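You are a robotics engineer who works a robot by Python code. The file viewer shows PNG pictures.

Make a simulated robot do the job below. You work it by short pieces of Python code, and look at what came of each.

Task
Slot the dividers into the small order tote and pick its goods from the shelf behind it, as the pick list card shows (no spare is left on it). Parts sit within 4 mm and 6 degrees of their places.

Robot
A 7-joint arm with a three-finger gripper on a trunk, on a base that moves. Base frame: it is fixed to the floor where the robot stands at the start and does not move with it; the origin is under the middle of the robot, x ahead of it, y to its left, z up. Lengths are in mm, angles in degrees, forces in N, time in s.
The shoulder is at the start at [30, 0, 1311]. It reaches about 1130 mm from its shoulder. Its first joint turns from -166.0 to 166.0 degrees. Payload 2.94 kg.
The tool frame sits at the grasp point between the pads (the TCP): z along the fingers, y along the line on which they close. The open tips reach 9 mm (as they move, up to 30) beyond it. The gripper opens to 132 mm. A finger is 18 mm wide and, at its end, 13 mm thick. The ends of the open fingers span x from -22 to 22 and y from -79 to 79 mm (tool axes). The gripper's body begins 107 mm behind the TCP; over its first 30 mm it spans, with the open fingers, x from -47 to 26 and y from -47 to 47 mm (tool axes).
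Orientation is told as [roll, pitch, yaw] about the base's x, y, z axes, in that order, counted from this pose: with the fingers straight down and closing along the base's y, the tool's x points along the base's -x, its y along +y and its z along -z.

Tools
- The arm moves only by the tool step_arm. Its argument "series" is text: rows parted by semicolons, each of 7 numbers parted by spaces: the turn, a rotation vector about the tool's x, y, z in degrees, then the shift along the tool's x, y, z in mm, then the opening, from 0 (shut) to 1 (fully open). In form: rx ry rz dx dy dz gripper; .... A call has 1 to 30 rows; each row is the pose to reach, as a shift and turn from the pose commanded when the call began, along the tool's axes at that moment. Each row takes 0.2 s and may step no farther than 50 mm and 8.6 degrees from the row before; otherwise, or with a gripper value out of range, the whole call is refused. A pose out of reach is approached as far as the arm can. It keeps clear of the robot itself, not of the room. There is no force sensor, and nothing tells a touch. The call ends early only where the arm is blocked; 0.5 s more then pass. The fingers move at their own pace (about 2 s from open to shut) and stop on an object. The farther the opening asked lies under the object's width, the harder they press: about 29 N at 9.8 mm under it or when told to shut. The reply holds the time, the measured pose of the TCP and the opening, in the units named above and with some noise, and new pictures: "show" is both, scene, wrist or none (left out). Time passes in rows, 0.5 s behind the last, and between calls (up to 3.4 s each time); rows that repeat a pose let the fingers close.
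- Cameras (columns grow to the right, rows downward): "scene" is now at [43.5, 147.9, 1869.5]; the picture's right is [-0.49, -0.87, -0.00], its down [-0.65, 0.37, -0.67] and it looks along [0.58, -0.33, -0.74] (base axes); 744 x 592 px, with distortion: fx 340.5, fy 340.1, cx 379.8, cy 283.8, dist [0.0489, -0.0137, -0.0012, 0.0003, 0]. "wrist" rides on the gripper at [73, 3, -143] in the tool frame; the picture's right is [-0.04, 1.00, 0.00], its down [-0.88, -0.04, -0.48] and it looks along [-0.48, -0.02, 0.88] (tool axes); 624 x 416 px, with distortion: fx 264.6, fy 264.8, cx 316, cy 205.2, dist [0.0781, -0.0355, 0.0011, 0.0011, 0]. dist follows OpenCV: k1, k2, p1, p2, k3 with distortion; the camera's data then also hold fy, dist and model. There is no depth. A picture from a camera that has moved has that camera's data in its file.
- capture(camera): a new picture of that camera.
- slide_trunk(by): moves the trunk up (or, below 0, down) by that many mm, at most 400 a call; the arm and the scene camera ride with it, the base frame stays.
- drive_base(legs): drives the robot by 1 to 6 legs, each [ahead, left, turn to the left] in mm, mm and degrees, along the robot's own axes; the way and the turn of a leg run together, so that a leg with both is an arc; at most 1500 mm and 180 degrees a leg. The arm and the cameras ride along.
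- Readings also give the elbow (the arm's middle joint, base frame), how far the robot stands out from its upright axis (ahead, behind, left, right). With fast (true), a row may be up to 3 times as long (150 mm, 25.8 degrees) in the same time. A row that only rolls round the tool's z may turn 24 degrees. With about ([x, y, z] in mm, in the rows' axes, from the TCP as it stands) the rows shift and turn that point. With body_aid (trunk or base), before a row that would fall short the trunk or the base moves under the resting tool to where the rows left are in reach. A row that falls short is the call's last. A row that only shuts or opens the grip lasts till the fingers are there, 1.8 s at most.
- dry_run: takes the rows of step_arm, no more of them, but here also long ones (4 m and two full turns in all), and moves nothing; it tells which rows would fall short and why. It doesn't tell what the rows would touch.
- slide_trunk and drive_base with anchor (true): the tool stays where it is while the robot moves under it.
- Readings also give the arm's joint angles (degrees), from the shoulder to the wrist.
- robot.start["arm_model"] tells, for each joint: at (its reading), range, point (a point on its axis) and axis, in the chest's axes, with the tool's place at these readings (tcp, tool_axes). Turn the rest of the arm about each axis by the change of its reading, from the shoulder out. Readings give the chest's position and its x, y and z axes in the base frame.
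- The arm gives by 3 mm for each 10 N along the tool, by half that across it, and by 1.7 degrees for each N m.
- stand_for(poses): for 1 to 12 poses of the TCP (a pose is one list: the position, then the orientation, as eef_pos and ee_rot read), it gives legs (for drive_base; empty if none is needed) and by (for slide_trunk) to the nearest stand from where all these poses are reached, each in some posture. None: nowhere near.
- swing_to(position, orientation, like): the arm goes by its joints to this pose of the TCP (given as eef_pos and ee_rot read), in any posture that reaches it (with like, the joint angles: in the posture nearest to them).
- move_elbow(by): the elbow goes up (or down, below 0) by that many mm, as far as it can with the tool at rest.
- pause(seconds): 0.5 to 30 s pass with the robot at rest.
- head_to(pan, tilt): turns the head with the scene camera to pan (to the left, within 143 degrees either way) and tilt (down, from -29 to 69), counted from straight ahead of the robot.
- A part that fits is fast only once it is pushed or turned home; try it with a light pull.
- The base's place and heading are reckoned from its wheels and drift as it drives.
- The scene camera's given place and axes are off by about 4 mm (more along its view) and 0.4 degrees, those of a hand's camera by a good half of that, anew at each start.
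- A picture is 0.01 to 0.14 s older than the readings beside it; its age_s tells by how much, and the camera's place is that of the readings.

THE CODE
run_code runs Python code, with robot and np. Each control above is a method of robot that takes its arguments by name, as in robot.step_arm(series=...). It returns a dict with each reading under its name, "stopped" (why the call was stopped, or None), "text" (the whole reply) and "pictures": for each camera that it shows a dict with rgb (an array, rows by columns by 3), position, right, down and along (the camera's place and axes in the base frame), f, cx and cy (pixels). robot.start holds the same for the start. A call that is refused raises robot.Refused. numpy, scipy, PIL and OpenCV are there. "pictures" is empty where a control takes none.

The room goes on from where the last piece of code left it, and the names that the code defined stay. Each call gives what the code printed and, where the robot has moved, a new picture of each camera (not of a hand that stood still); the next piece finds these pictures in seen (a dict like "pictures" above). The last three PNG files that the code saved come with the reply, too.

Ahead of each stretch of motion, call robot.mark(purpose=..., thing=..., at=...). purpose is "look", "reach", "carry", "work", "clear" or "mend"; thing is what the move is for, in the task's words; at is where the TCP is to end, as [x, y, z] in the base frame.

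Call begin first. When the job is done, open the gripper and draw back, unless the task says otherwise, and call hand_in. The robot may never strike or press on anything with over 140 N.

Request:
begin()

```text
The code runs in /workdir/runs/start0.
t: 0.0
eef_pos: [309.8, -391.5, 1330.6]
ee_rot: [0.0, 0.2, 0.0]
opening: 131.9
joint angles: [54.5, -2.6, 17.3, 100.7, 0.0, 64.6, -54.5]
elbow: [79.7, -67.8, 1740.2]
trunk travel left (down, up): [-375.0, 165.0]
robot x, y, heading: [-3.3, -0.6, -0.1]
stands out: [372.0, 270.0, 270.0, 479.0]
chest position: [3.5, -1.3, 1311.0]
chest axes: [[1.0, 0.0, -0.0022], [0.0, 1.0, 0.0014], [0.0022, -0.0014, 1.0]]
head pan, tilt: [-29.6, 47.9]
at 0 s; pictures: scene, wrist
```

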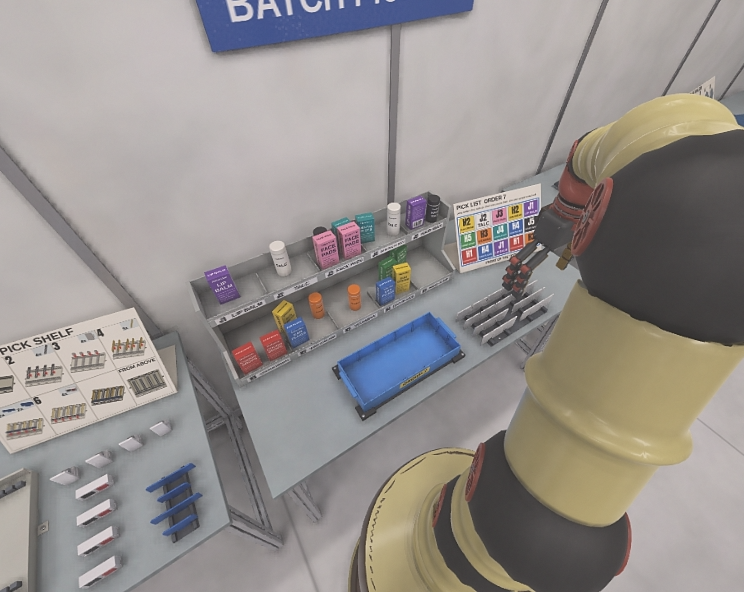

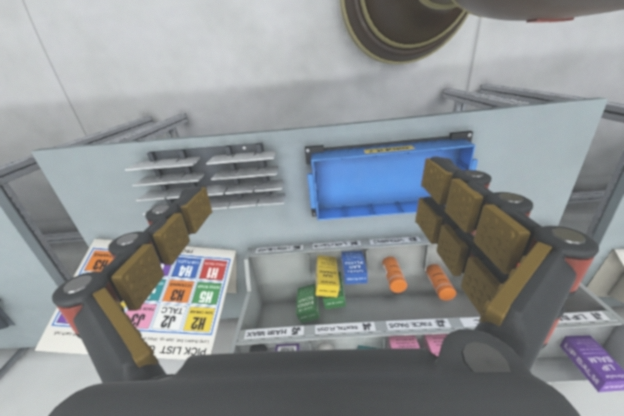

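```python
import json, cv2
from PIL import Image
s=robot.start
for k,v in s.items():
    if k!='pictures': print(k, v)
for c,p in s['pictures'].items():
    print(c,{k:v for k,v in p.items() if k!='rgb'})
def crop(p,x0,y0,x1,y1,k,name):
    im=Image.fromarray(p['rgb'][y0:y1,x0:x1]).resize(((x1-x0)*k,(y1-y0)*k),Image.BICUBIC); im.save(name)
p=s['pictures']['scene']
crop(p,440,170,570,290,8,'a.png')
crop(p,180,170,480,430,4,'b.png')
crop(p,440,260,580,370,8,'c.png')
```

```text
stopped None
text t: 0.0
eef_pos: [309.8, -391.5, 1330.6]
ee_rot: [0.0, 0.2, 0.0]
opening: 131.9
joint angles: [54.5, -2.6, 17.3, 100.7, 0.0, 64.6, -54.5]
elbow: [79.7, -67.8, 1740.2]
trunk travel left (down, up): [-375.0, 165.0]
robot x, y, heading: [-3.3, -0.6, -0.1]
stands out: [372.0, 270.0, 270.0, 479.0]
chest position: [3.5, -1.3, 1311.0]
chest axes: [[1.0, 0.0, -0.0022], [0.0, 1.0, 0.0014], [0.0022, -0.0014, 1.0]]
head pan, tilt: [-29.6, 47.9]
t 0.0
eef_pos [309.8, -391.5, 1330.6]
ee_rot [0.0, 0.2, 0.0]
opening 131.9
joint angles [54.5, -2.6, 17.3, 100.7, 0.0, 64.6, -54.5]
elbow [79.7, -67.8, 1740.2]
trunk travel left (down, up) [-375.0, 165.0]
robot x, y, heading [-3.3, -0.6, -0.1]
stands out [372.0, 270.0, 270.0, 479.0]
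chest position [3.5, -1.3, 1311.0]
chest axes [[1.0, 0.0, -0.0022], [0.0, 1.0, 0.0014], [0.0022, -0.0014, 1.0]]
head pan, tilt [-29.6, 47.9]
arm_model {'at': [54.47, -2.63, 17.26, 100.71, 0.04, 64.59, -54.49], 'range': [[-164.0, 164.0], [-84.0, 118.0], [-26.0, 95.0], [2.0, 147.0], [-164.0, 164.0], [-115.0, 115.0], [-172.0, 172.0]], 'point': [[27.5, 1.6, -176.9], [27.1, 1.9, 1.1], [20.6, 10.5, 224.5], [76.4, -67.8, 430.6], [156.1, -179.5, 411.9], [303.8, -386.1, 292.4], [304.1, -386.3, 222.4]], 'axis': [[0.0022, -0.0014, -1.0], [0.8138, 0.5812, 0.001], [0.8138, 0.5812, 0.001], [0.8138, 0.5812, 0.001], [0.5262, -0.7361, -0.4257], [0.814, 0.5809, 0.0016], [0.0034, -0.002, -1.0]], 'slides': [False, False, False, False, False, False, False], 'tcp': [304.8, -386.7, 24.4], 'tool_axes': [[-1.0, 0.0, -0.0034], [0.0, 1.0, -0.002], [0.0034, -0.002, -1.0]]}
scene {'position': array([  43.5,  147.9, 1869.5]), 'right': array([-4.942e-01, -8.694e-01, -1.000e-04]), 'down': array([-0.6463,  0.3675, -0.6688]), 'along': array([ 0.5815, -0.3304, -0.7434]), 'f': 340.5, 'cx': 379.8, 'cy': 283.8, 'fy': 340.1, 'dist': array([ 0.0489, -0.0137, -0.0012,  0.0003,  0.    ]), 'model': 'radial', 'age_s': 0.024}
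wrist {'position': array([ 238. , -386.6, 1474.3]), 'right': array([0.0444, 0.999 , 0.001 ]), 'down': array([ 0.8792, -0.0396,  0.4749]), 'along': array([ 0.4744, -0.0202, -0.8801]), 'f': 264.6, 'cx': 316.0, 'cy': 205.2, 'fy': 264.8, 'dist': array([ 0.0781, -0.0355,  0.0011,  0.0011,  0.    ]), 'model': 'radial', 'age_s': 0.02}
at 0 s; pictures: a.png, b.png, c.png
```

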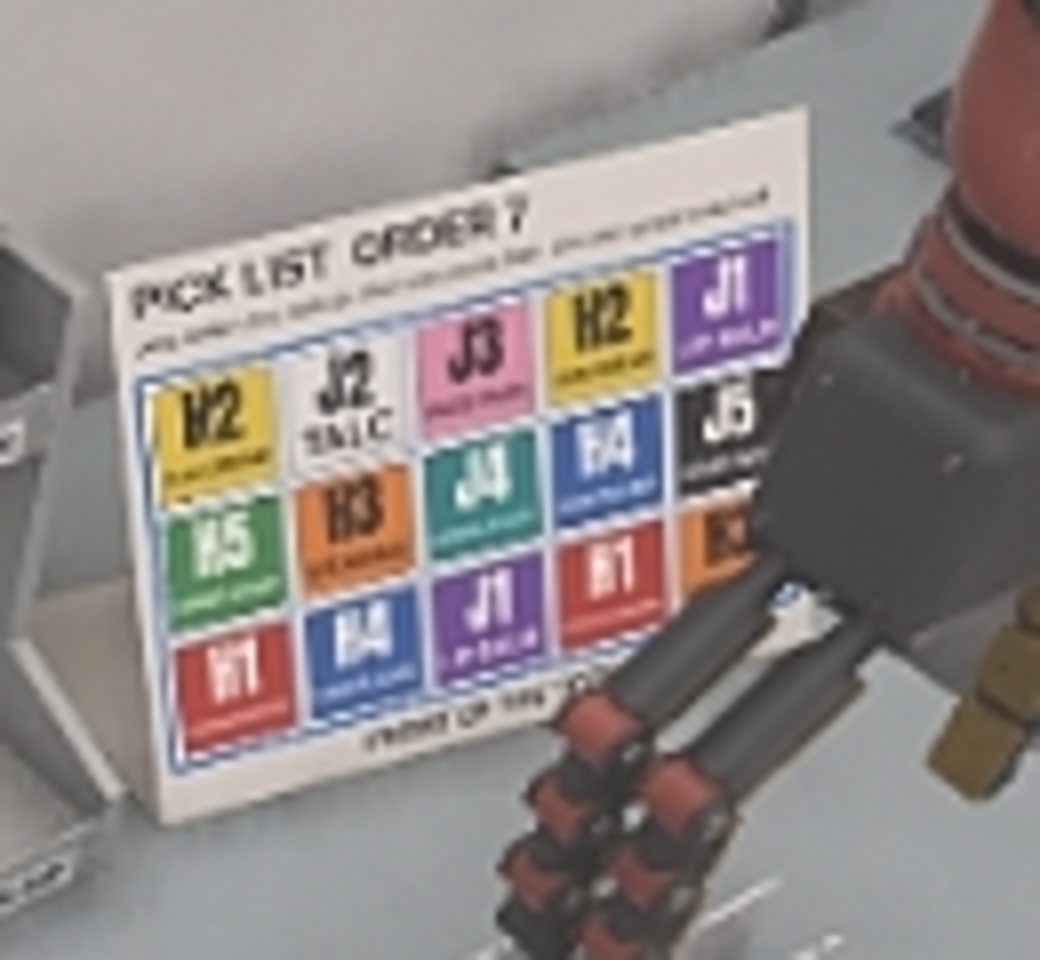

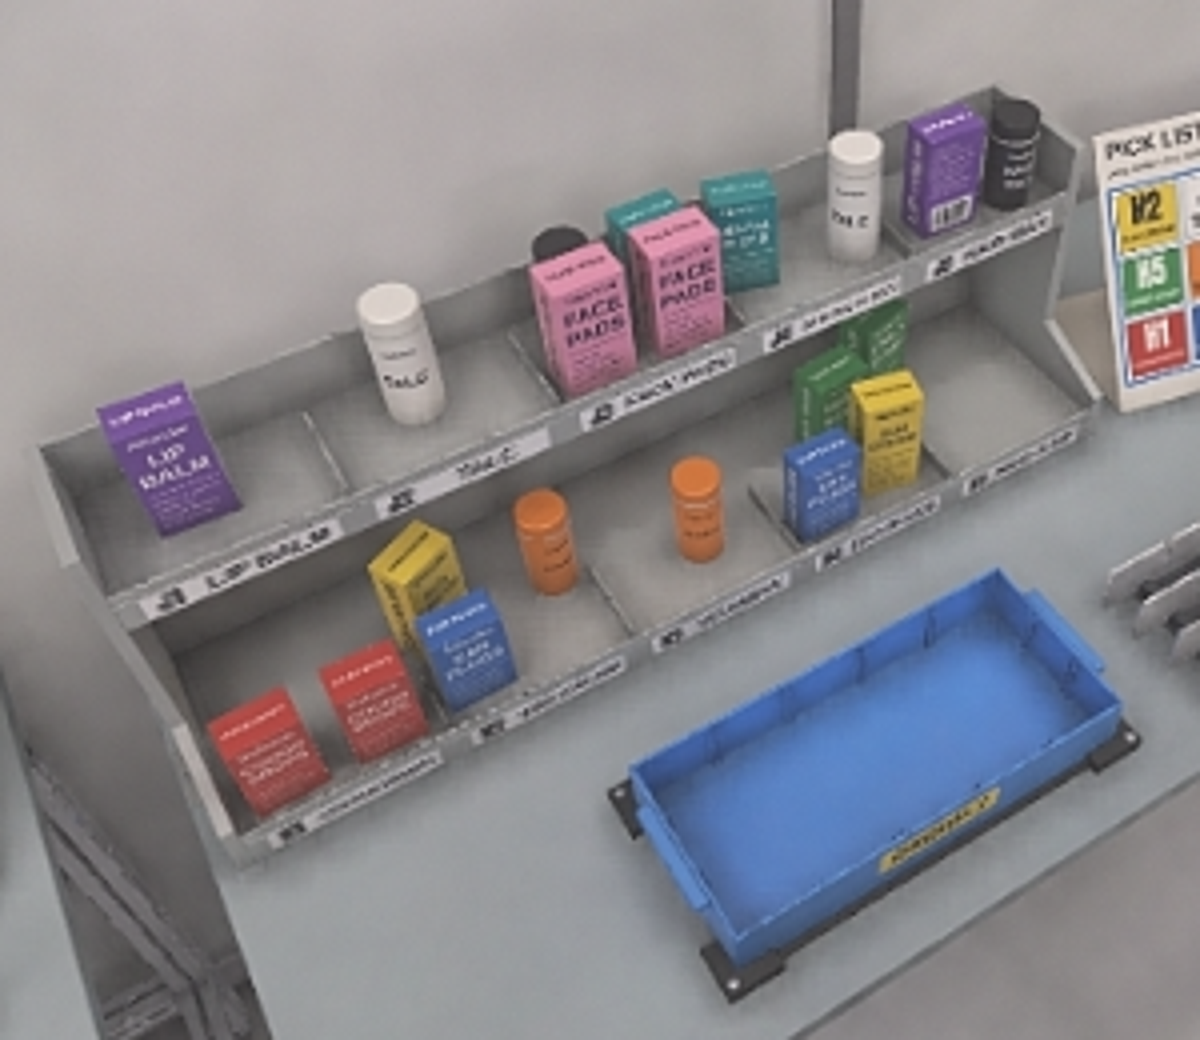

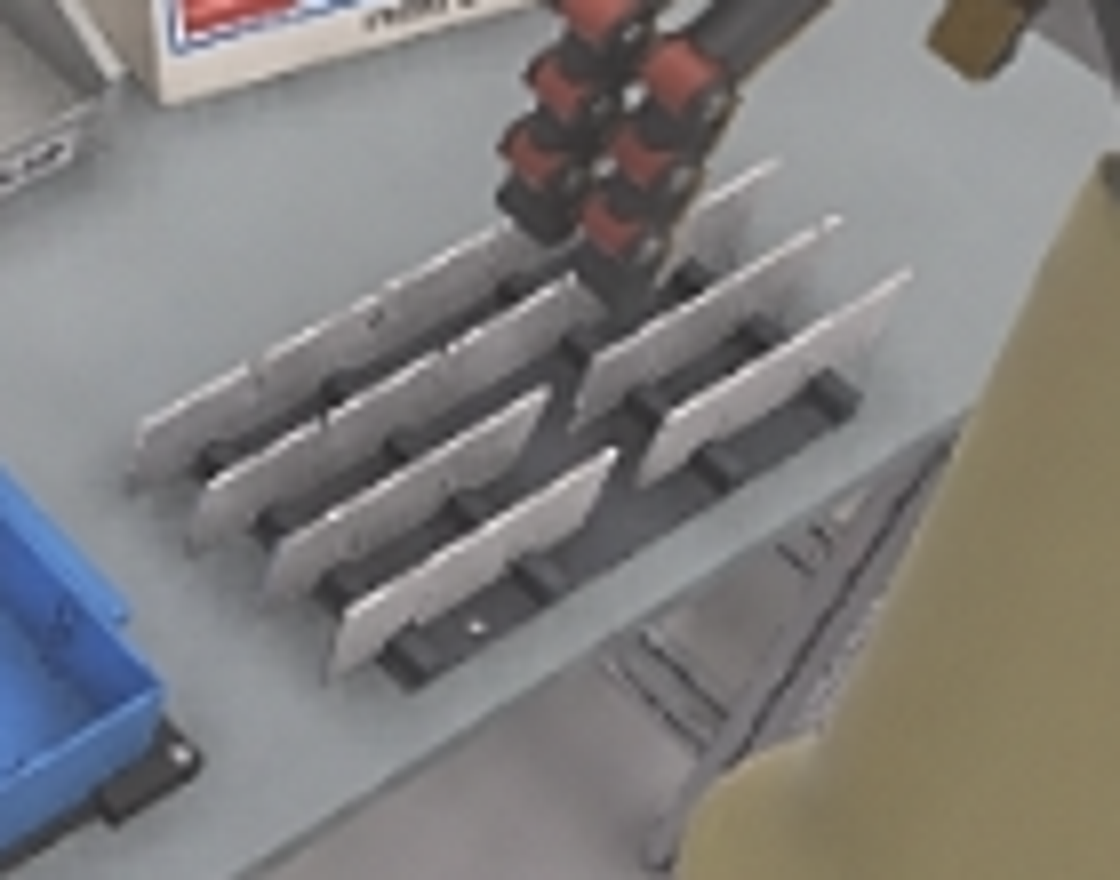

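```python
from scipy.spatial.transform import Rotation as Rot
np.set_printoptions(precision=2,suppress=True,linewidth=160)
def avg(cam,n=8):
    ps=[robot.capture(camera=cam)['pictures'][cam] for i in range(n)]
    p=dict(ps[-1]); p['rgbf']=np.mean([q['rgb'].astype(np.float32) for q in ps],0); p['rgb']=np.clip(p['rgbf']+.5,0,255).astype(np.uint8)
    for k in ('position','right','down','along'): p[k]=np.mean([q[k] for q in ps],0)
    p['spread']=np.std([q['position'] for q in ps],0)
    return p
def Kd(p): return np.array([[p['f'],0,p['cx']],[0,p['fy'],p['cy']],[0,0,1.]]),np.array(p['dist'],float)
def Rc(p):
    R=np.array([p['right'],p['down'],p['along']],float).T
    u,_,vt=np.linalg.svd(R); return u@vt
def ray(p,uv):
    K,d=Kd(p); uv=np.array(uv,float).reshape(-1,1,2)
    n=cv2.undistortPointsIter(uv,K,d,None,None,(3,50,1e-9)).reshape(-1,2)
    r=np.c_[n,np.ones(len(n))]@Rc(p).T
    return r/np.linalg.norm(r,axis=1)[:,None]
def proj(p,X):
    K,d=Kd(p); X=np.array(X,float).reshape(-1,3); Y=(X-p['position'])@Rc(p)
    return cv2.projectPoints(Y.reshape(-1,1,3),np.zeros(3),np.zeros(3),K,d)[0].reshape(-1,2)
def onz(p,uv,z):
    r=ray(p,uv); t=(z-p['position'][2])/r[:,2]; return (p['position']+r*t[:,None]).squeeze()
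def tri(*obs):
    A=np.zeros((3,3));b=np.zeros(3)
    for p,uv in obs:
        r=ray(p,uv)[0]; M=np.eye(3)-np.outer(r,r); A+=M;b+=M@p['position']
    X=np.linalg.solve(A,b)
    return X,[proj(p,X)[0]-np.array(uv) for p,uv in obs]
def crop(p,x0,y0,x1,y1,k,name,grid=10,gam=1.0,pts=None,lines=None):
    im=cv2.resize(p['rgb'][y0:y1,x0:x1],None,fx=k,fy=k,interpolation=cv2.INTER_CUBIC)
    if gam!=1: im=(255*(im/255.)**gam).astype(np.uint8)
    im=np.ascontiguousarray(im)
    f=lambda u,v:(int(round(((u-x0+.5)*k-.5)*16)),int(round(((v-y0+.5)*k-.5)*16)))
    if grid:
        for x in range((x0+grid-1)//grid*grid,x1,grid):
            X=int((x-x0+.5)*k); cv2.line(im,(X,0),(X,8),(255,255,0),1); 
            if x%(2*grid)==0 or k*grid>45: cv2.putText(im,str(x),(X-12,20),0,.4,(255,255,0),1,cv2.LINE_AA)
        for y in range((y0+grid-1)//grid*grid,y1,grid):
            Y=int((y-y0+.5)*k); cv2.line(im,(0,Y),(8,Y),(255,255,0),1); cv2.putText(im,str(y),(10,Y+4),0,.4,(255,255,0),1,cv2.LINE_AA)
    if pts is not None:
        for u,v in proj(p,pts): cv2.circle(im,f(u,v),40,(255,0,0),1,cv2.LINE_AA,4)
    if lines is not None:
        for a,b in lines:
            q=proj(p,np.linspace(a,b,8))
            if np.abs(q).max()>3000: continue
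            for i in range(7): cv2.line(im,f(*q[i]),f(*q[i+1]),(255,0,0),1,cv2.LINE_AA,4)
    Image.fromarray(im).save(name)
r=robot.capture(camera='scene'); print(r['text'])
S0=avg('scene'); W0=avg('wrist'); print(S0['spread'],W0['spread'],S0['position'],W0['position'])
crop(W0,280,110,500,330,5,'a.png')
crop(W0,20,120,300,370,4,'b.png')
crop(S0,320,295,480,430,7,'c.png')
```

```text
taken
[0. 0. 0.] [0. 0. 0.] [  43.5  147.9 1869.5] [ 238.  -386.6 1474.3]
at 0 s; pictures: a.png, b.png, c.png
```

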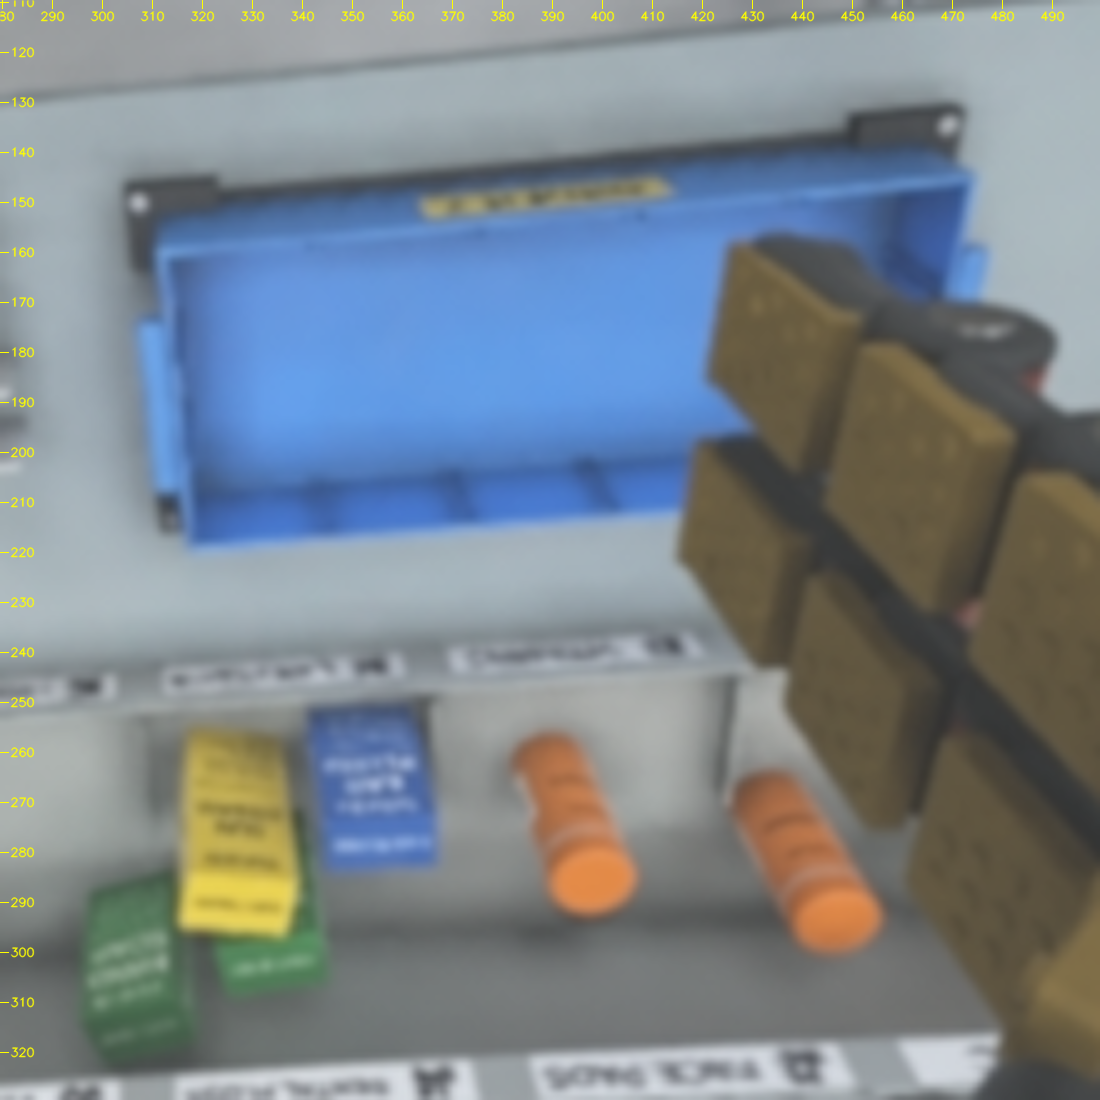

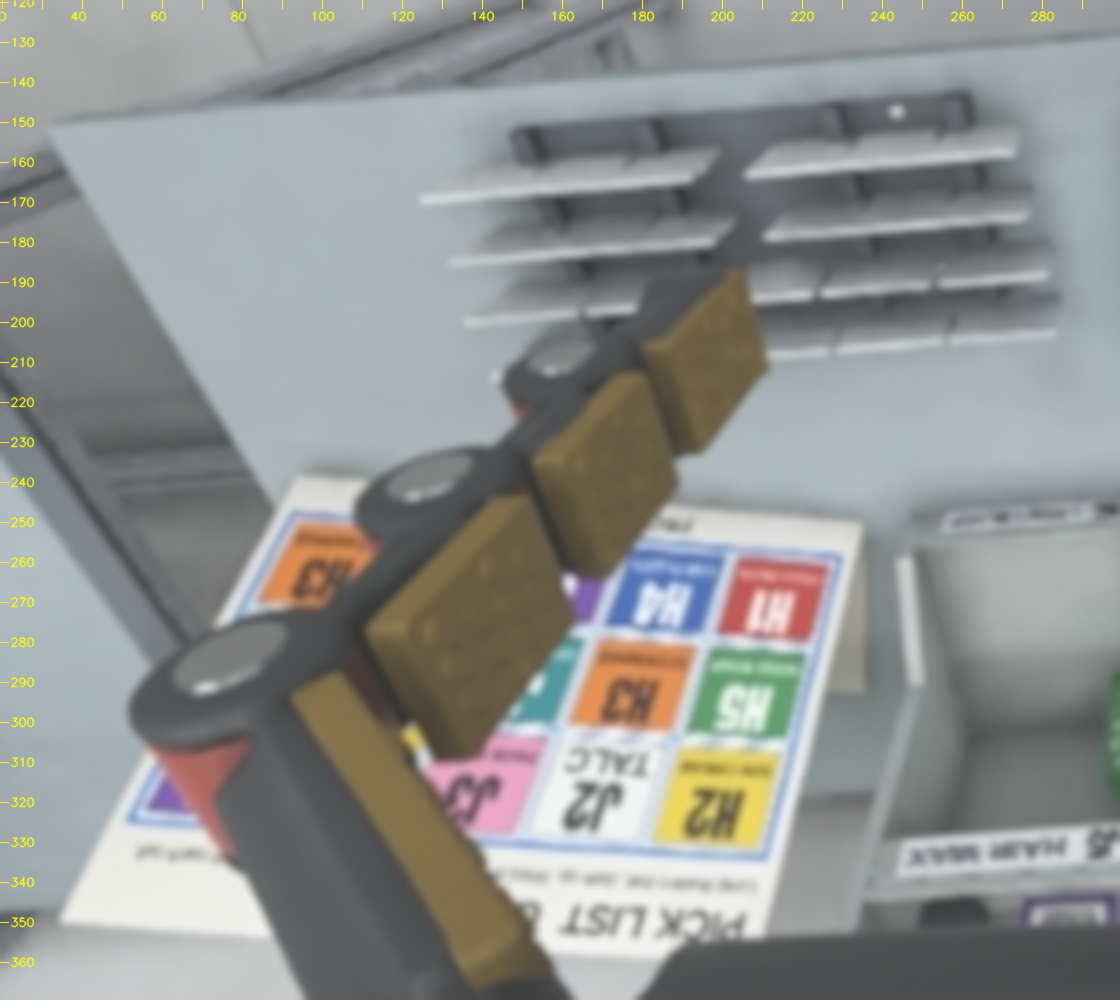

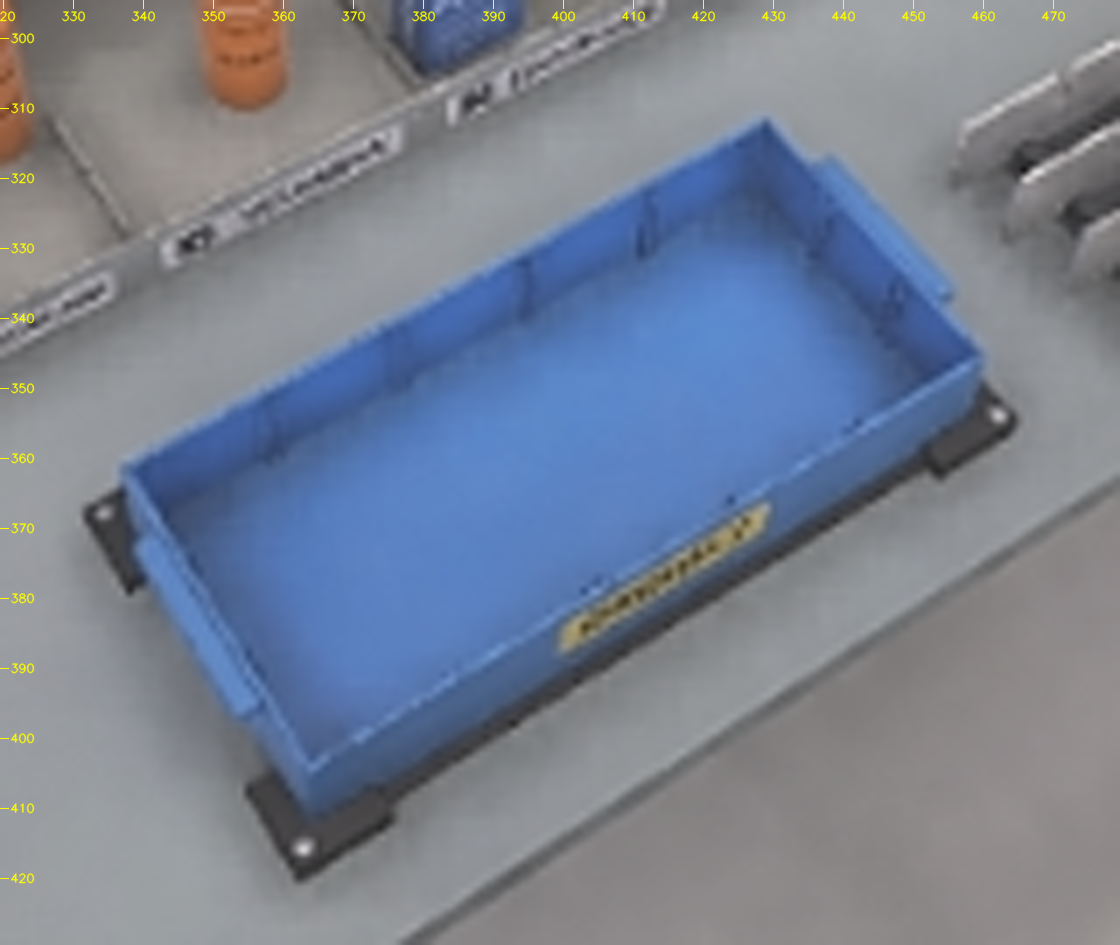

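```python
for n,a,b in [('screwFL',(362.8,415.6),(469.3,134.7)),('screwFR',(462.1,353.8),(307.4,150.0)),
  ('rimFR',(460,345.3),(311,159.8)),('rimFL',(363.5,404.3),(474,144)),('rimBR',(429,311.6),(317.3,219)),
  ('rackscrew',(440+476/8-.5,260+627/8-.5),(243.6,147.3)),
  ('short1 L',(440+613/8-.5,260+452/8-.5),(206,163)),('short1 Lleft',(440+347/8-.5,260+612/8-.5),(273.5,157)),
  ('short R',(440+910/8-.5,260+271/8-.5),(124.5,169.5)),
  ('long back L',(440+140/8-.5,260+428/8-.5),(283.5,203)),
  ('orange',(353.6,289.5),(398,285.5)),('orange2',(314.8,297),(447,293)),
  ]:
    print(n,*tri((S0,a),(W0,b)))
crop(S0,180,230,340,400,7,'a.png')
crop(S0,300,185,460,320,7,'b.png')
crop(S0,445,175,560,280,9,'c.png')
```

```text
screwFL [424.91  -9.   792.13] [array([0.46, 0.74]), array([0.06, 1.06])]
screwFR [ 441.63 -416.81  798.42] [array([0.61, 0.72]), array([0.25, 1.22])]
rimFR [ 453.61 -407.33  844.46] [array([0.7 , 0.89]), array([0.26, 1.52])]
rimFL [435.62 -19.68 840.92] [array([0.65, 1.09]), array([0.08, 1.6 ])]
rimBR [ 628.42 -399.75  840.59] [array([0.43, 1.02]), array([-0.03,  1.48])]
rackscrew [ 430.73 -583.06  789.58] [array([0.77, 0.72]), array([0.47, 1.39])]
short1 L [ 450.47 -664.73  847.38] [array([0.82, 0.78]), array([0.55, 1.57])]
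short1 Lleft [ 441.09 -497.7   850.87] [array([0.88, 0.98]), array([0.43, 1.79])]
short R [ 451.7  -845.8   870.35] [array([0.97, 0.65]), array([0.98, 1.6 ])]
long back L [ 573.74 -489.4   838.03] [array([0.39, 0.74]), array([0.04, 1.14])]
orange [ 814.03 -178.12  910.91] [array([0.1 , 0.55]), array([-0.07,  0.76])]
orange2 [847.53 -37.9  912.54] [array([0.2, 1.1]), array([-0.06,  1.48])]
at 0 s; pictures: a.png, b.png, c.png
```

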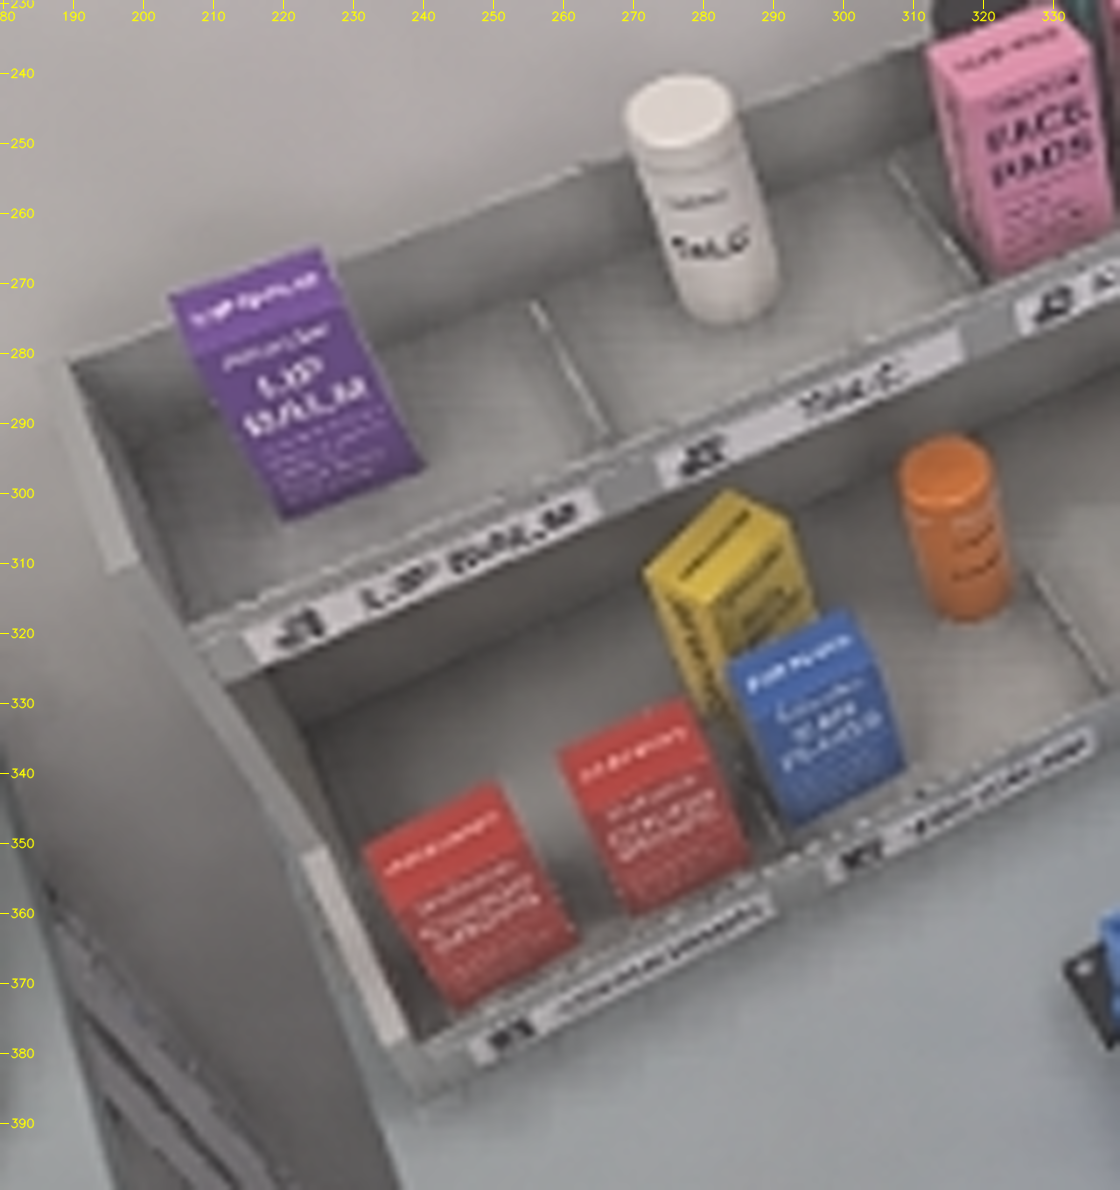

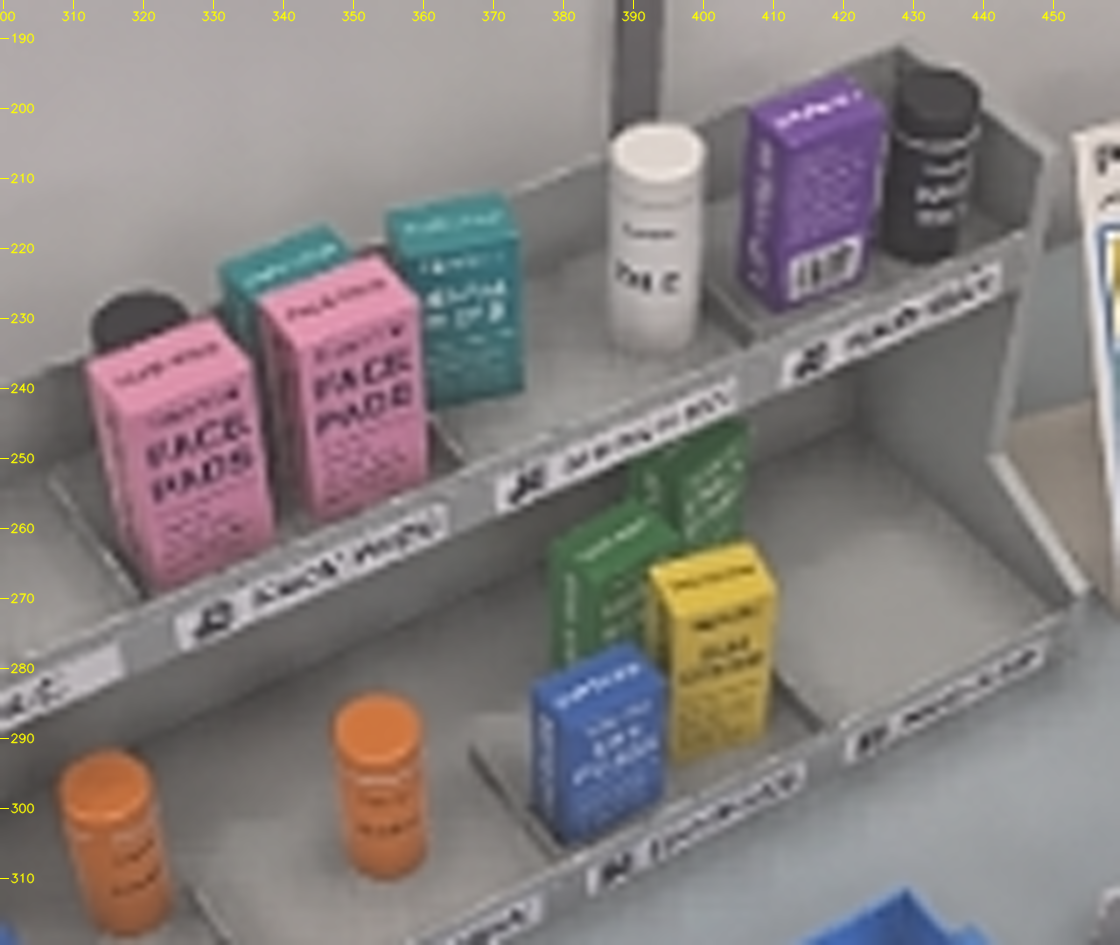

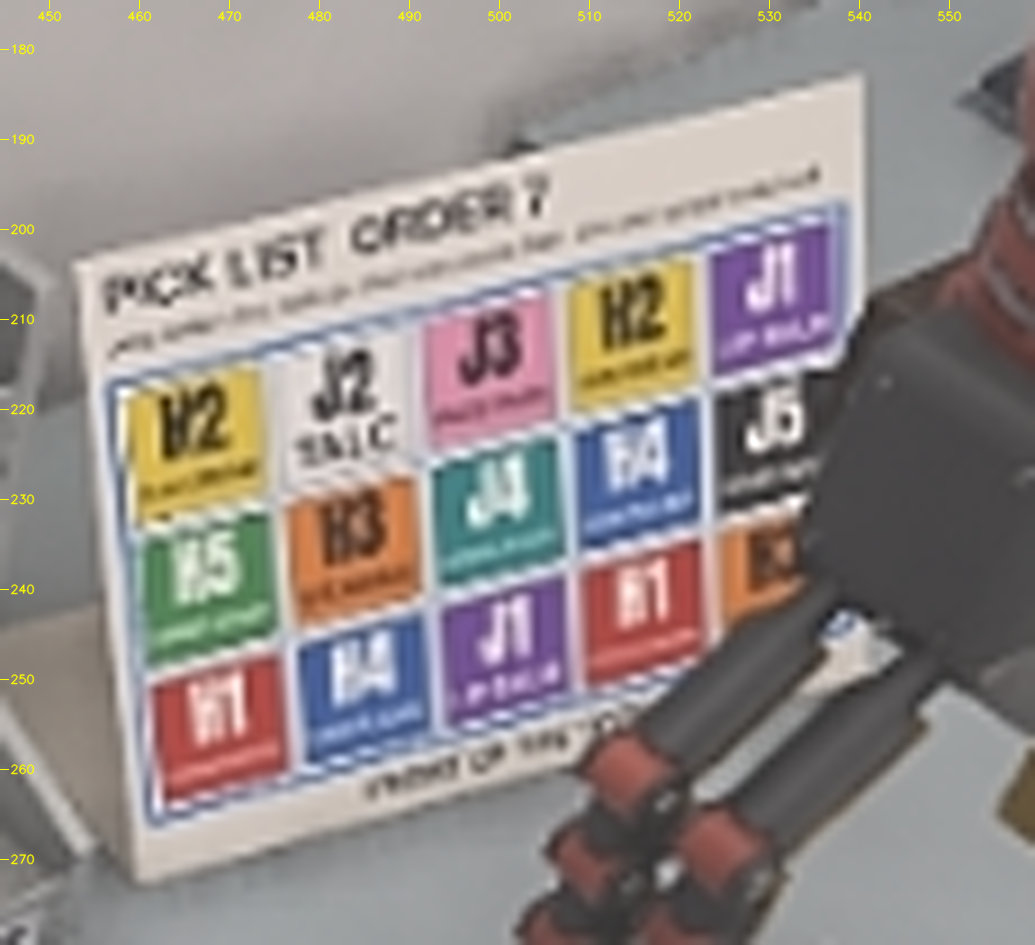

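```python
crop(W0,230,230,430,370,6,'a.png')
crop(W0,420,230,624,416,6,'b.png')
crop(S0,445,275,565,355,10,'c.png')
```

```text
at 0 s; pictures: a.png, b.png, c.png
```

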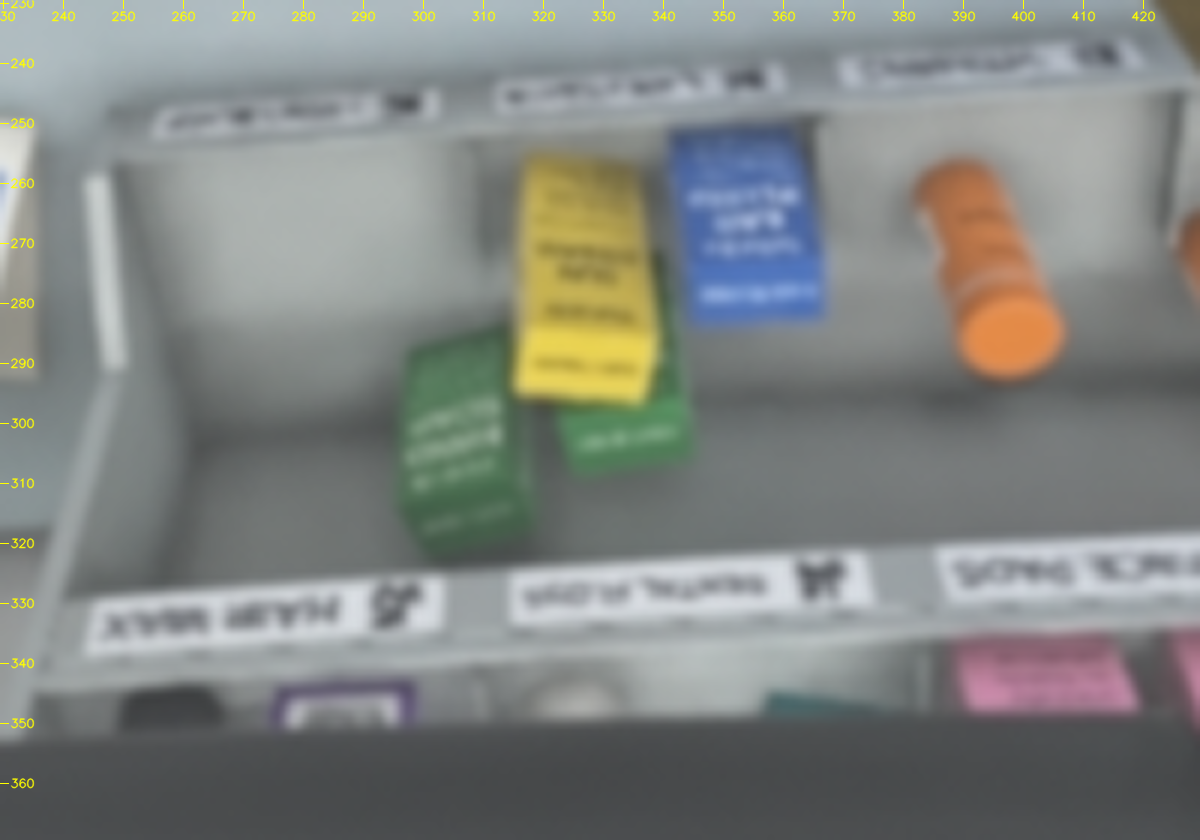

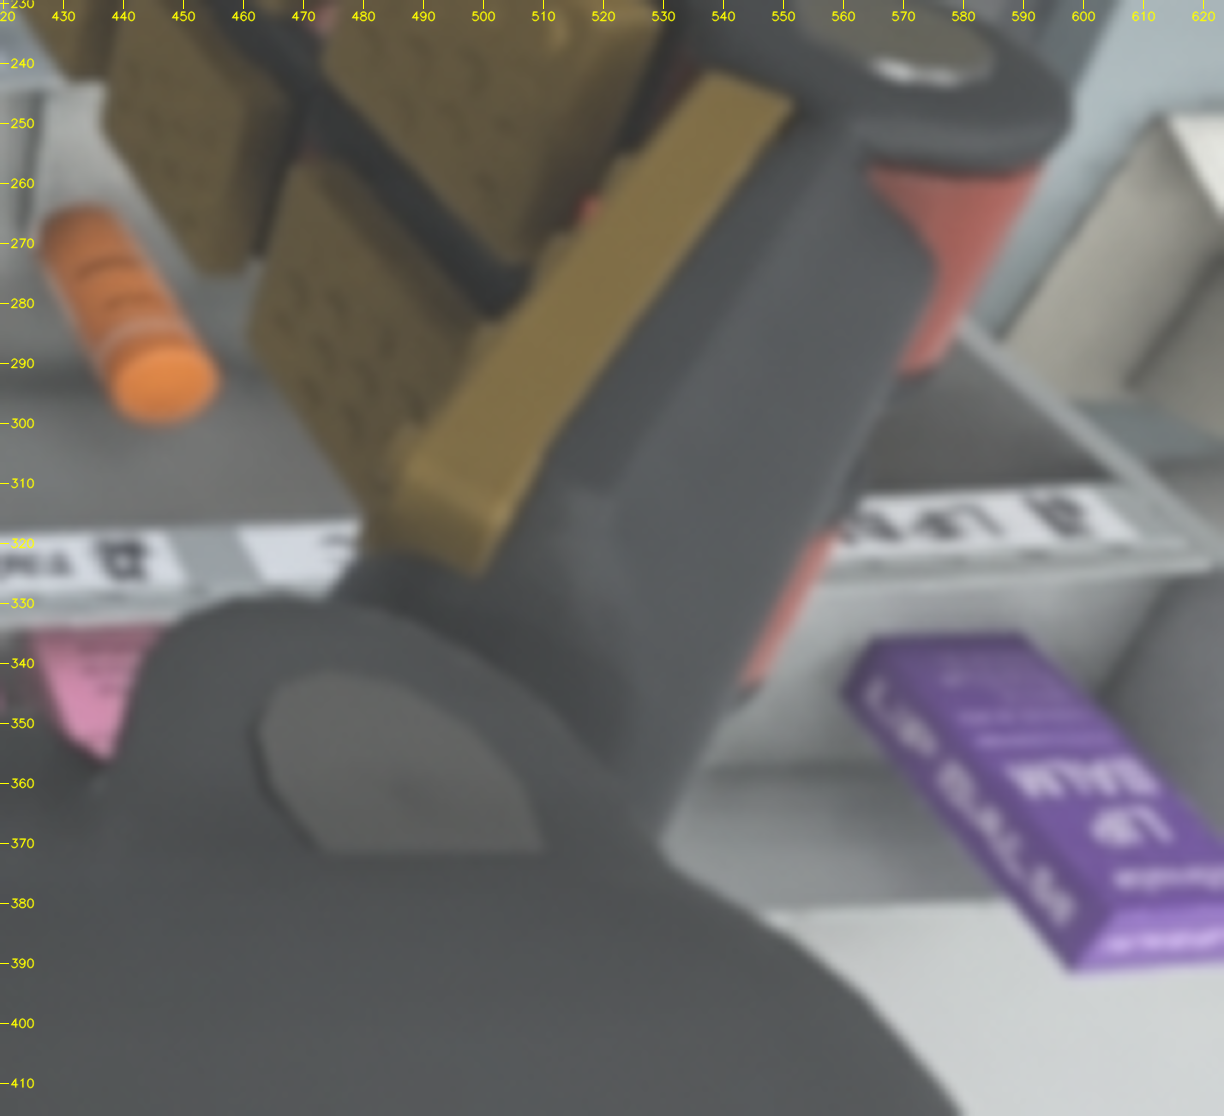

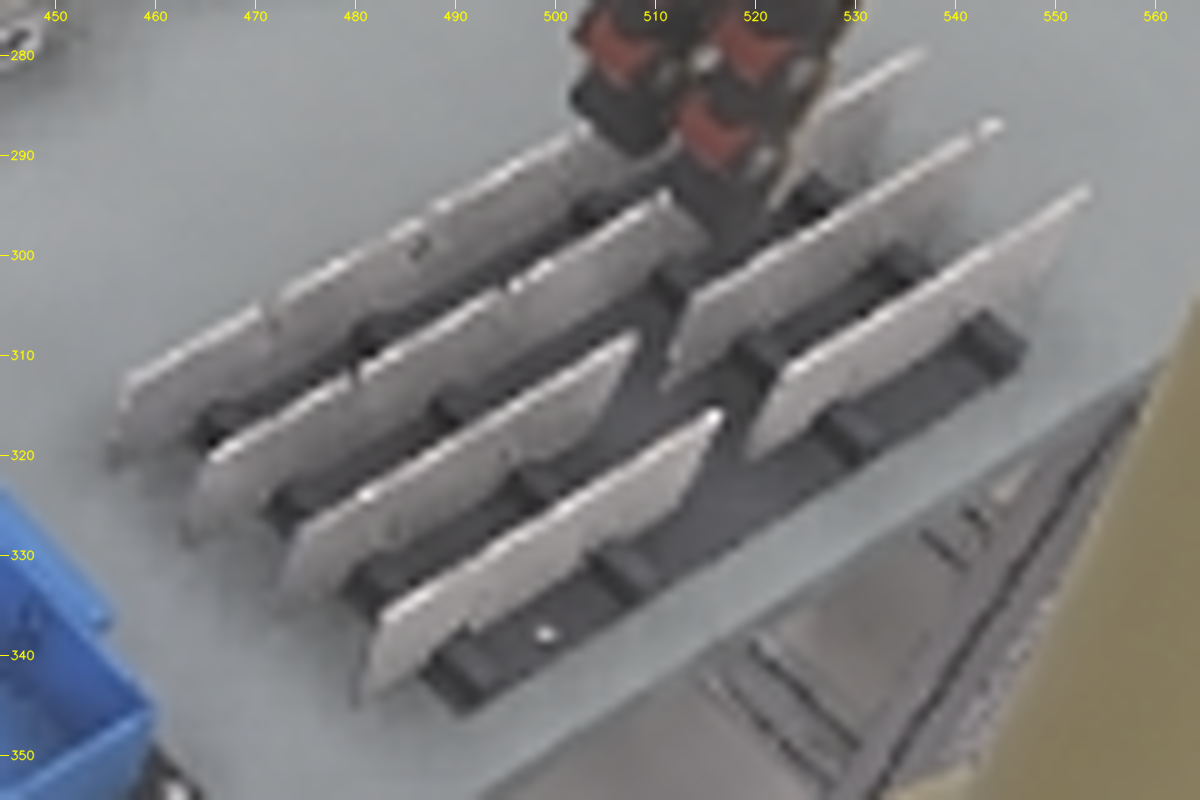

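```python
for n,a,b in [('J5 label',(415,236),(295.5,330)),('J4 label',(375.3,253.5),(366.3,326.3)),('J3 label',(330,273),(440,323)),('J1 label',(222.5,319.3),(596,315.5)),
 ('H3 label',(347.5,329),(413,238.7)),('H4 label',(387.5,309),(354,242.5)),('H5',(424,290),(295.5,246.8)),
 ('side notch',(442,249.7),(248.5,290.5)),('side front',(454,269),(245.3,258.7)),
 ('yellow top FR',(410.3,268.5),(316,283.5)),('yellow top FL',(395.5,272.3),(339.3,286)),('yellow top BR',(407,262.2),(315,295.7)),('yellow top BL',(392.3,265.8),(337,297)),
 ('yellow bot FR',(409,289.5),(317.5,254.5)),
 ('blue top BR',(389.5,277),(344.8,284)),('blue top BL',(375.5,282.5),(367.3,282.5)),
 ('lip top BR',(225,265),(597.5,391.5)),('lip bot FR',(240.3,296.3),(565,335.5)),('lip bot FL',(220,304.3),(590,335)),
 ('back corner',(421,246),(261,303)),
 ('green1 top BR',(391,256.5),(324.5,309)),('green1 top BL',(378,262),(345,305.5)),
 ('card TL',(452.7,203.5),(209,360)),('card BL',(459.7,272.5),(235.5,249.7)),('card TR',(540.3,182.6),(34.5,349.7))
  ]:
    print(n,*tri((S0,a),(W0,b)))
print(onz(S0,[(276,500),(236,388),(460,375+9),(558,312)],785))
print(onz(W0,[(33,150),(603,99),(280,130)],785))
```

```text
J5 label [ 855.03 -468.5  1015.39] [array([-0.07,  1.06]), array([-0.58,  1.66])]
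J4 label [ 840.21 -286.18 1020.81] [array([0.03, 0.93]), array([-0.27,  1.44])]
J3 label [ 833.38 -103.9  1019.16] [array([0.09, 0.85]), array([-0.09,  1.27])]
J1 label [ 816.03  258.78 1017.95] [array([0.16, 0.86]), array([0.05, 1.16])]
H3 label [ 738.42 -108.04  796.65] [array([0.3 , 0.94]), array([-0.02,  1.21])]
H4 label [ 747.87 -288.73  793.86] [array([0.26, 0.87]), array([-0.07,  1.15])]
H5 [ 763.87 -476.21  785.27] [array([0.27, 0.99]), array([-0.17,  1.34])]
side notch [ 860.69 -625.63  868.78] [array([0.01, 1.01]), array([-0.53,  1.42])]
side front [ 771.48 -630.81  825.7 ] [array([0.19, 1.08]), array([-0.38,  1.52])]
yellow top FR [ 787.67 -411.53  924.85] [array([0.15, 1.19]), array([-0.35,  1.71])]
yellow top FL [ 792.27 -347.02  932.45] [array([0.17, 1.24]), array([-0.3 ,  1.78])]
yellow top BR [ 818.99 -415.18  934.84] [array([0.03, 0.39]), array([-0.14,  0.56])]
yellow top BL [ 827.99 -353.77  935.49] [array([0.07, 0.77]), array([-0.22,  1.1 ])]
yellow bot FR [ 774.05 -405.74  816.94] [array([0.31, 1.24]), array([-0.21,  1.69])]
blue top BR [ 806.02 -328.78  907.62] [array([0.06, 0.43]), array([-0.1,  0.6])]
blue top BL [ 802.6  -265.43  910.61] [array([0.17, 0.99]), array([-0.17,  1.39])]
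lip top BR [ 901.17  190.84 1143.85] [array([0.08, 0.88]), array([0.04, 1.35])]
lip bot FR [ 861.62  188.32 1036.82] [array([0.16, 1.06]), array([0.06, 1.5 ])]
lip bot FL [ 863.63  250.29 1034.56] [array([0.11, 0.72]), array([0.04, 0.99])]
back corner [ 999.33 -619.15  790.25] [array([-0.01,  0.21]), array([-0.11,  0.28])]
green1 top BR [ 898.03 -390.15  912.74] [array([0.01, 0.27]), array([-0.1 ,  0.38])]
green1 top BL [ 896.03 -328.65  908.16] [array([0.09, 1.12]), array([-0.31,  1.58])]
card TL [ 934.82 -705.5  1032.72] [array([-0.31,  0.93]), array([-1.05,  1.53])]
card BL [ 774.35 -675.1   776.73] [array([0.3 , 1.36]), array([-0.4 ,  1.89])]
card TR [  893.35 -1172.53  1008.87] [array([-0.32,  0.26]), array([-0.8 ,  0.33])]
[[ 347.75  296.78  785.  ]
 [ 721.87  313.21  785.  ]
 [ 362.62 -344.16  785.  ]
 [ 414.21 -870.07  785.  ]]
[[  415.47 -1120.86   785.  ]
 [  355.85   283.08   785.  ]
 [  387.67  -484.6    785.  ]]
at 0 s; pictures: none, as the robot has not moved
```

```python
import time
poses=[[880,220,1140,0,0,92],[900,220,1140,0,-30,2],[900,-570,1140,0,-20,2],[760,230,890,0,-30,2],[460,-760,850,0,0,92],[470,-60,900,0,-30,2],[880,-360,900,0,-60,2],[520,-60,900,0,-60,2]]
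for P in poses:
    print(P,robot.stand_for(poses=[P])['text'])
print(robot.stand_for(poses=poses))
AM=robot.start['arm_model']
R0=np.diag([-1.,1,-1])
def Rrpy(r): return Rot.from_euler('xyz',r,degrees=True).as_matrix()@R0
def rpy(R): return Rot.from_matrix(R@R0.T).as_euler('xyz',degrees=True)
def fk(q,chest=np.array([3.5,-1.3,1311.]),CA=np.eye(3),allp=False):
    T=np.eye(4); pts=[]
    for i in range(7):
        a=np.array(AM['axis'][i]);a=a/np.linalg.norm(a);p=np.array(AM['point'][i])
        pts.append(chest+CA@(T[:3,:3]@p+T[:3,3]))
        Ri=Rot.from_rotvec(a*np.radians(q[i]-AM['at'][i])).as_matrix()
        Ti=np.eye(4);Ti[:3,:3]=Ri;Ti[:3,3]=p-Ri@p;T=T@Ti
    pos=chest+CA@(T[:3,:3]@np.array(AM['tcp'])+T[:3,3]);R=CA@T[:3,:3]@np.array(AM['tool_axes']).T
    return (pos,R,np.array(pts)) if allp else (pos,R)
from scipy.optimize import least_squares
lo=np.array(AM['range'])[:,0];hi=np.array(AM['range'])[:,1]
def ik(pos,R,q0,chest):
    def f(q):
        p,r=fk(q,chest); return np.r_[p-pos,300*Rot.from_matrix(r@R.T).as_rotvec(),0.01*(q-q0)]
    s=least_squares(f,np.clip(q0,lo+1,hi-1),bounds=(lo,hi)); return s.x,np.linalg.norm(s.fun[:6])
print(fk(AM['at'],allp=True))
for ch in ([73,-200,1311],[73,-200,1200]):
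  print(ch)
  for P in poses:
    q0=np.array([0,10,20,90,0,60,0.]); q0[0]=-np.degrees(np.arctan2(P[1]-ch[1],P[0]-ch[0]))
    print(P,*ik(np.array(P[:3]),Rrpy(P[3:]),q0,np.array(ch)))
```

```text
[880, 220, 1140, 0, 0, 92] legs: [[225.0, 0.0, 0.0]]
by: 0.0
[900, 220, 1140, 0, -30, 2] legs: [[75.0, 75.0, 0.0]]
by: 0.0
[900, -570, 1140, 0, -20, 2] legs: [[225.0, -225.0, 0.0]]
by: 0.0
[760, 230, 890, 0, -30, 2] legs: []
by: 0.0
[460, -760, 850, 0, 0, 92] legs: [[75.0, -225.0, 0.0]]
by: 0.0
[470, -60, 900, 0, -30, 2] legs: []
by: 0.0
[880, -360, 900, 0, -60, 2] legs: [[75.0, -75.0, 0.0]]
by: 0.0
[520, -60, 900, 0, -60, 2] legs: []
by: 0.0
{'stopped': None, 'text': 'legs: [[225.0, -300.0, 0.0]]\nby: 0.0', 'legs': [[225.0, -300.0, 0.0]], 'by': 0.0, 'pictures': {}}
(array([ 308.3, -388. , 1335.4]), array([[-1.,  0.,  0.],
       [ 0.,  1., -0.],
       [-0., -0., -1.]]), array([[  31. ,    0.3, 1134.1],
       [  30.6,    0.6, 1312.1],
       [  24.1,    9.2, 1535.5],
       [  79.9,  -69.1, 1741.6],
       [ 159.6, -180.8, 1722.9],
       [ 307.3, -387.4, 1603.4],
       [ 307.6, -387.6, 1533.4]]))
[73, -200, 1311]
[880, 220, 1140, 0, 0, 92] [-28.18  83.81 -10.5   16.27   0.13  88.21 -63.82] 17.991613465358107
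[900, 220, 1140, 0, -30, 2] [-31.82  50.57  14.57  50.22 -22.4   40.31  43.9 ] 0.002660520452930704
[900, -570, 1140, 0, -20, 2] [ 27.91  54.79   9.3   47.27  12.52  51.95 -36.18] 0.0029574507339289566
[760, 230, 890, 0, -30, 2] [-38.87  42.95  56.34  38.37 -45.87  24.51  76.23] 0.008066260587277075
[460, -760, 850, 0, 0, 92] [  57.38   53.74   26.72   66.66   -0.11   33.02 -149.29] 0.006433250234500679
[470, -60, 900, 0, -30, 2] [-29.58  10.4   65.43 109.44  23.83 -34.63   4.43] 0.0037011853307012134
[880, -360, 900, 0, -60, 2] [ 17.22  50.85  40.16  69.53 -25.34 -41.82   9.59] 0.0034083093962791414
[520, -60, 900, 0, -60, 2] [-34.85  18.23  81.73  93.37  29.65 -71.3    7.67] 0.00462976262669307
[73, -200, 1200]
[880, 220, 1140, 0, 0, 92] [-28.16  76.66 -10.51  16.27   0.13  93.58 -63.82] 32.169802443299965
[900, 220, 1140, 0, -30, 2] [-31.8   47.54   9.26  48.46 -18.83  49.77  38.86] 0.0026164866258669853
[900, -570, 1140, 0, -20, 2] [ 27.91  52.7    4.49  43.15  11.07  62.74 -33.51] 0.004064289740767038
[760, 230, 890, 0, -30, 2] [-38.85  33.52  47.8   53.01 -41.09  26.93  70.91] 0.00670480784442178
[460, -760, 850, 0, 0, 92] [  57.37   42.43   25.88   72.51   -0.1    39.31 -149.3 ] 0.005636481255662939
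[470, -60, 900, 0, -30, 2] [-29.53   0.82  48.12 126.83  31.29 -26.18  -4.25] 0.0036977939651874196
[880, -360, 900, 0, -60, 2] [ 17.23  37.64  38.74  79.03 -28.16 -37.24  13.23] 0.003371956846960801
[520, -60, 900, 0, -60, 2] [-34.78  -0.98  74.46 111.44  31.35 -64.05   3.05] 0.004654503553891477
at 0 s; pictures: scene, wrist
```

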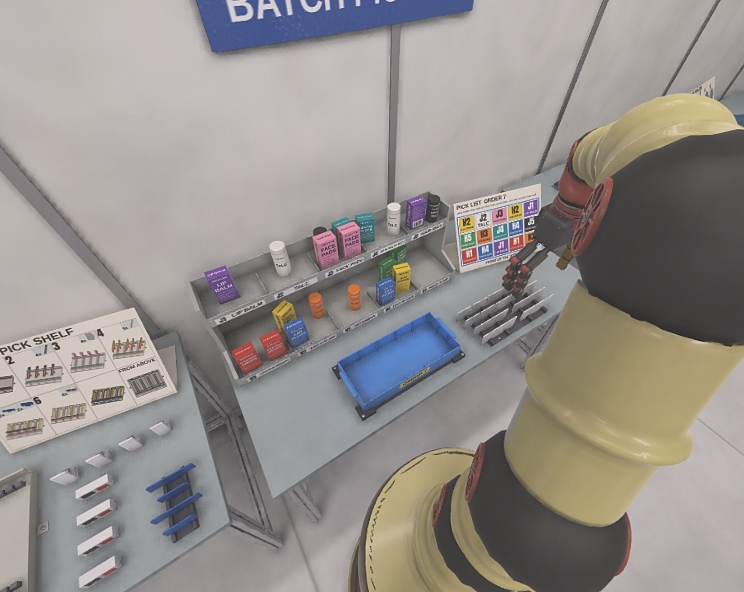

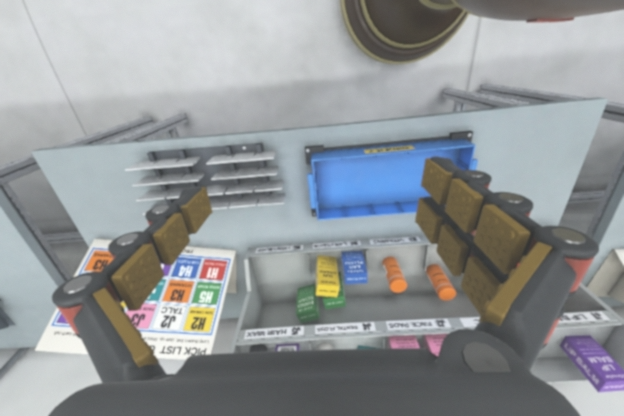

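```python
def circ(c,r,n=24):
    a=np.linspace(0,2*np.pi,n+1); P=np.c_[c[0]+r*np.cos(a),c[1]+r*np.sin(a),np.full(n+1,c[2])]
    return [(P[i],P[i+1]) for i in range(n)]
crop(S0,200,380,600,592,3,'a.png',grid=20,lines=circ([0,0,0],270)+circ([0,0,300],270))
crop(W0,0,0,624,200,2,'b.png',grid=20,lines=circ([0,0,0],270)+circ([0,0,300],270))
crop(S0,490,180,610,320,8,'c.png',pts=[s['eef_pos'] if False else robot.start['eef_pos']])
```

```text
at 0 s; pictures: a.png, b.png, c.png
```

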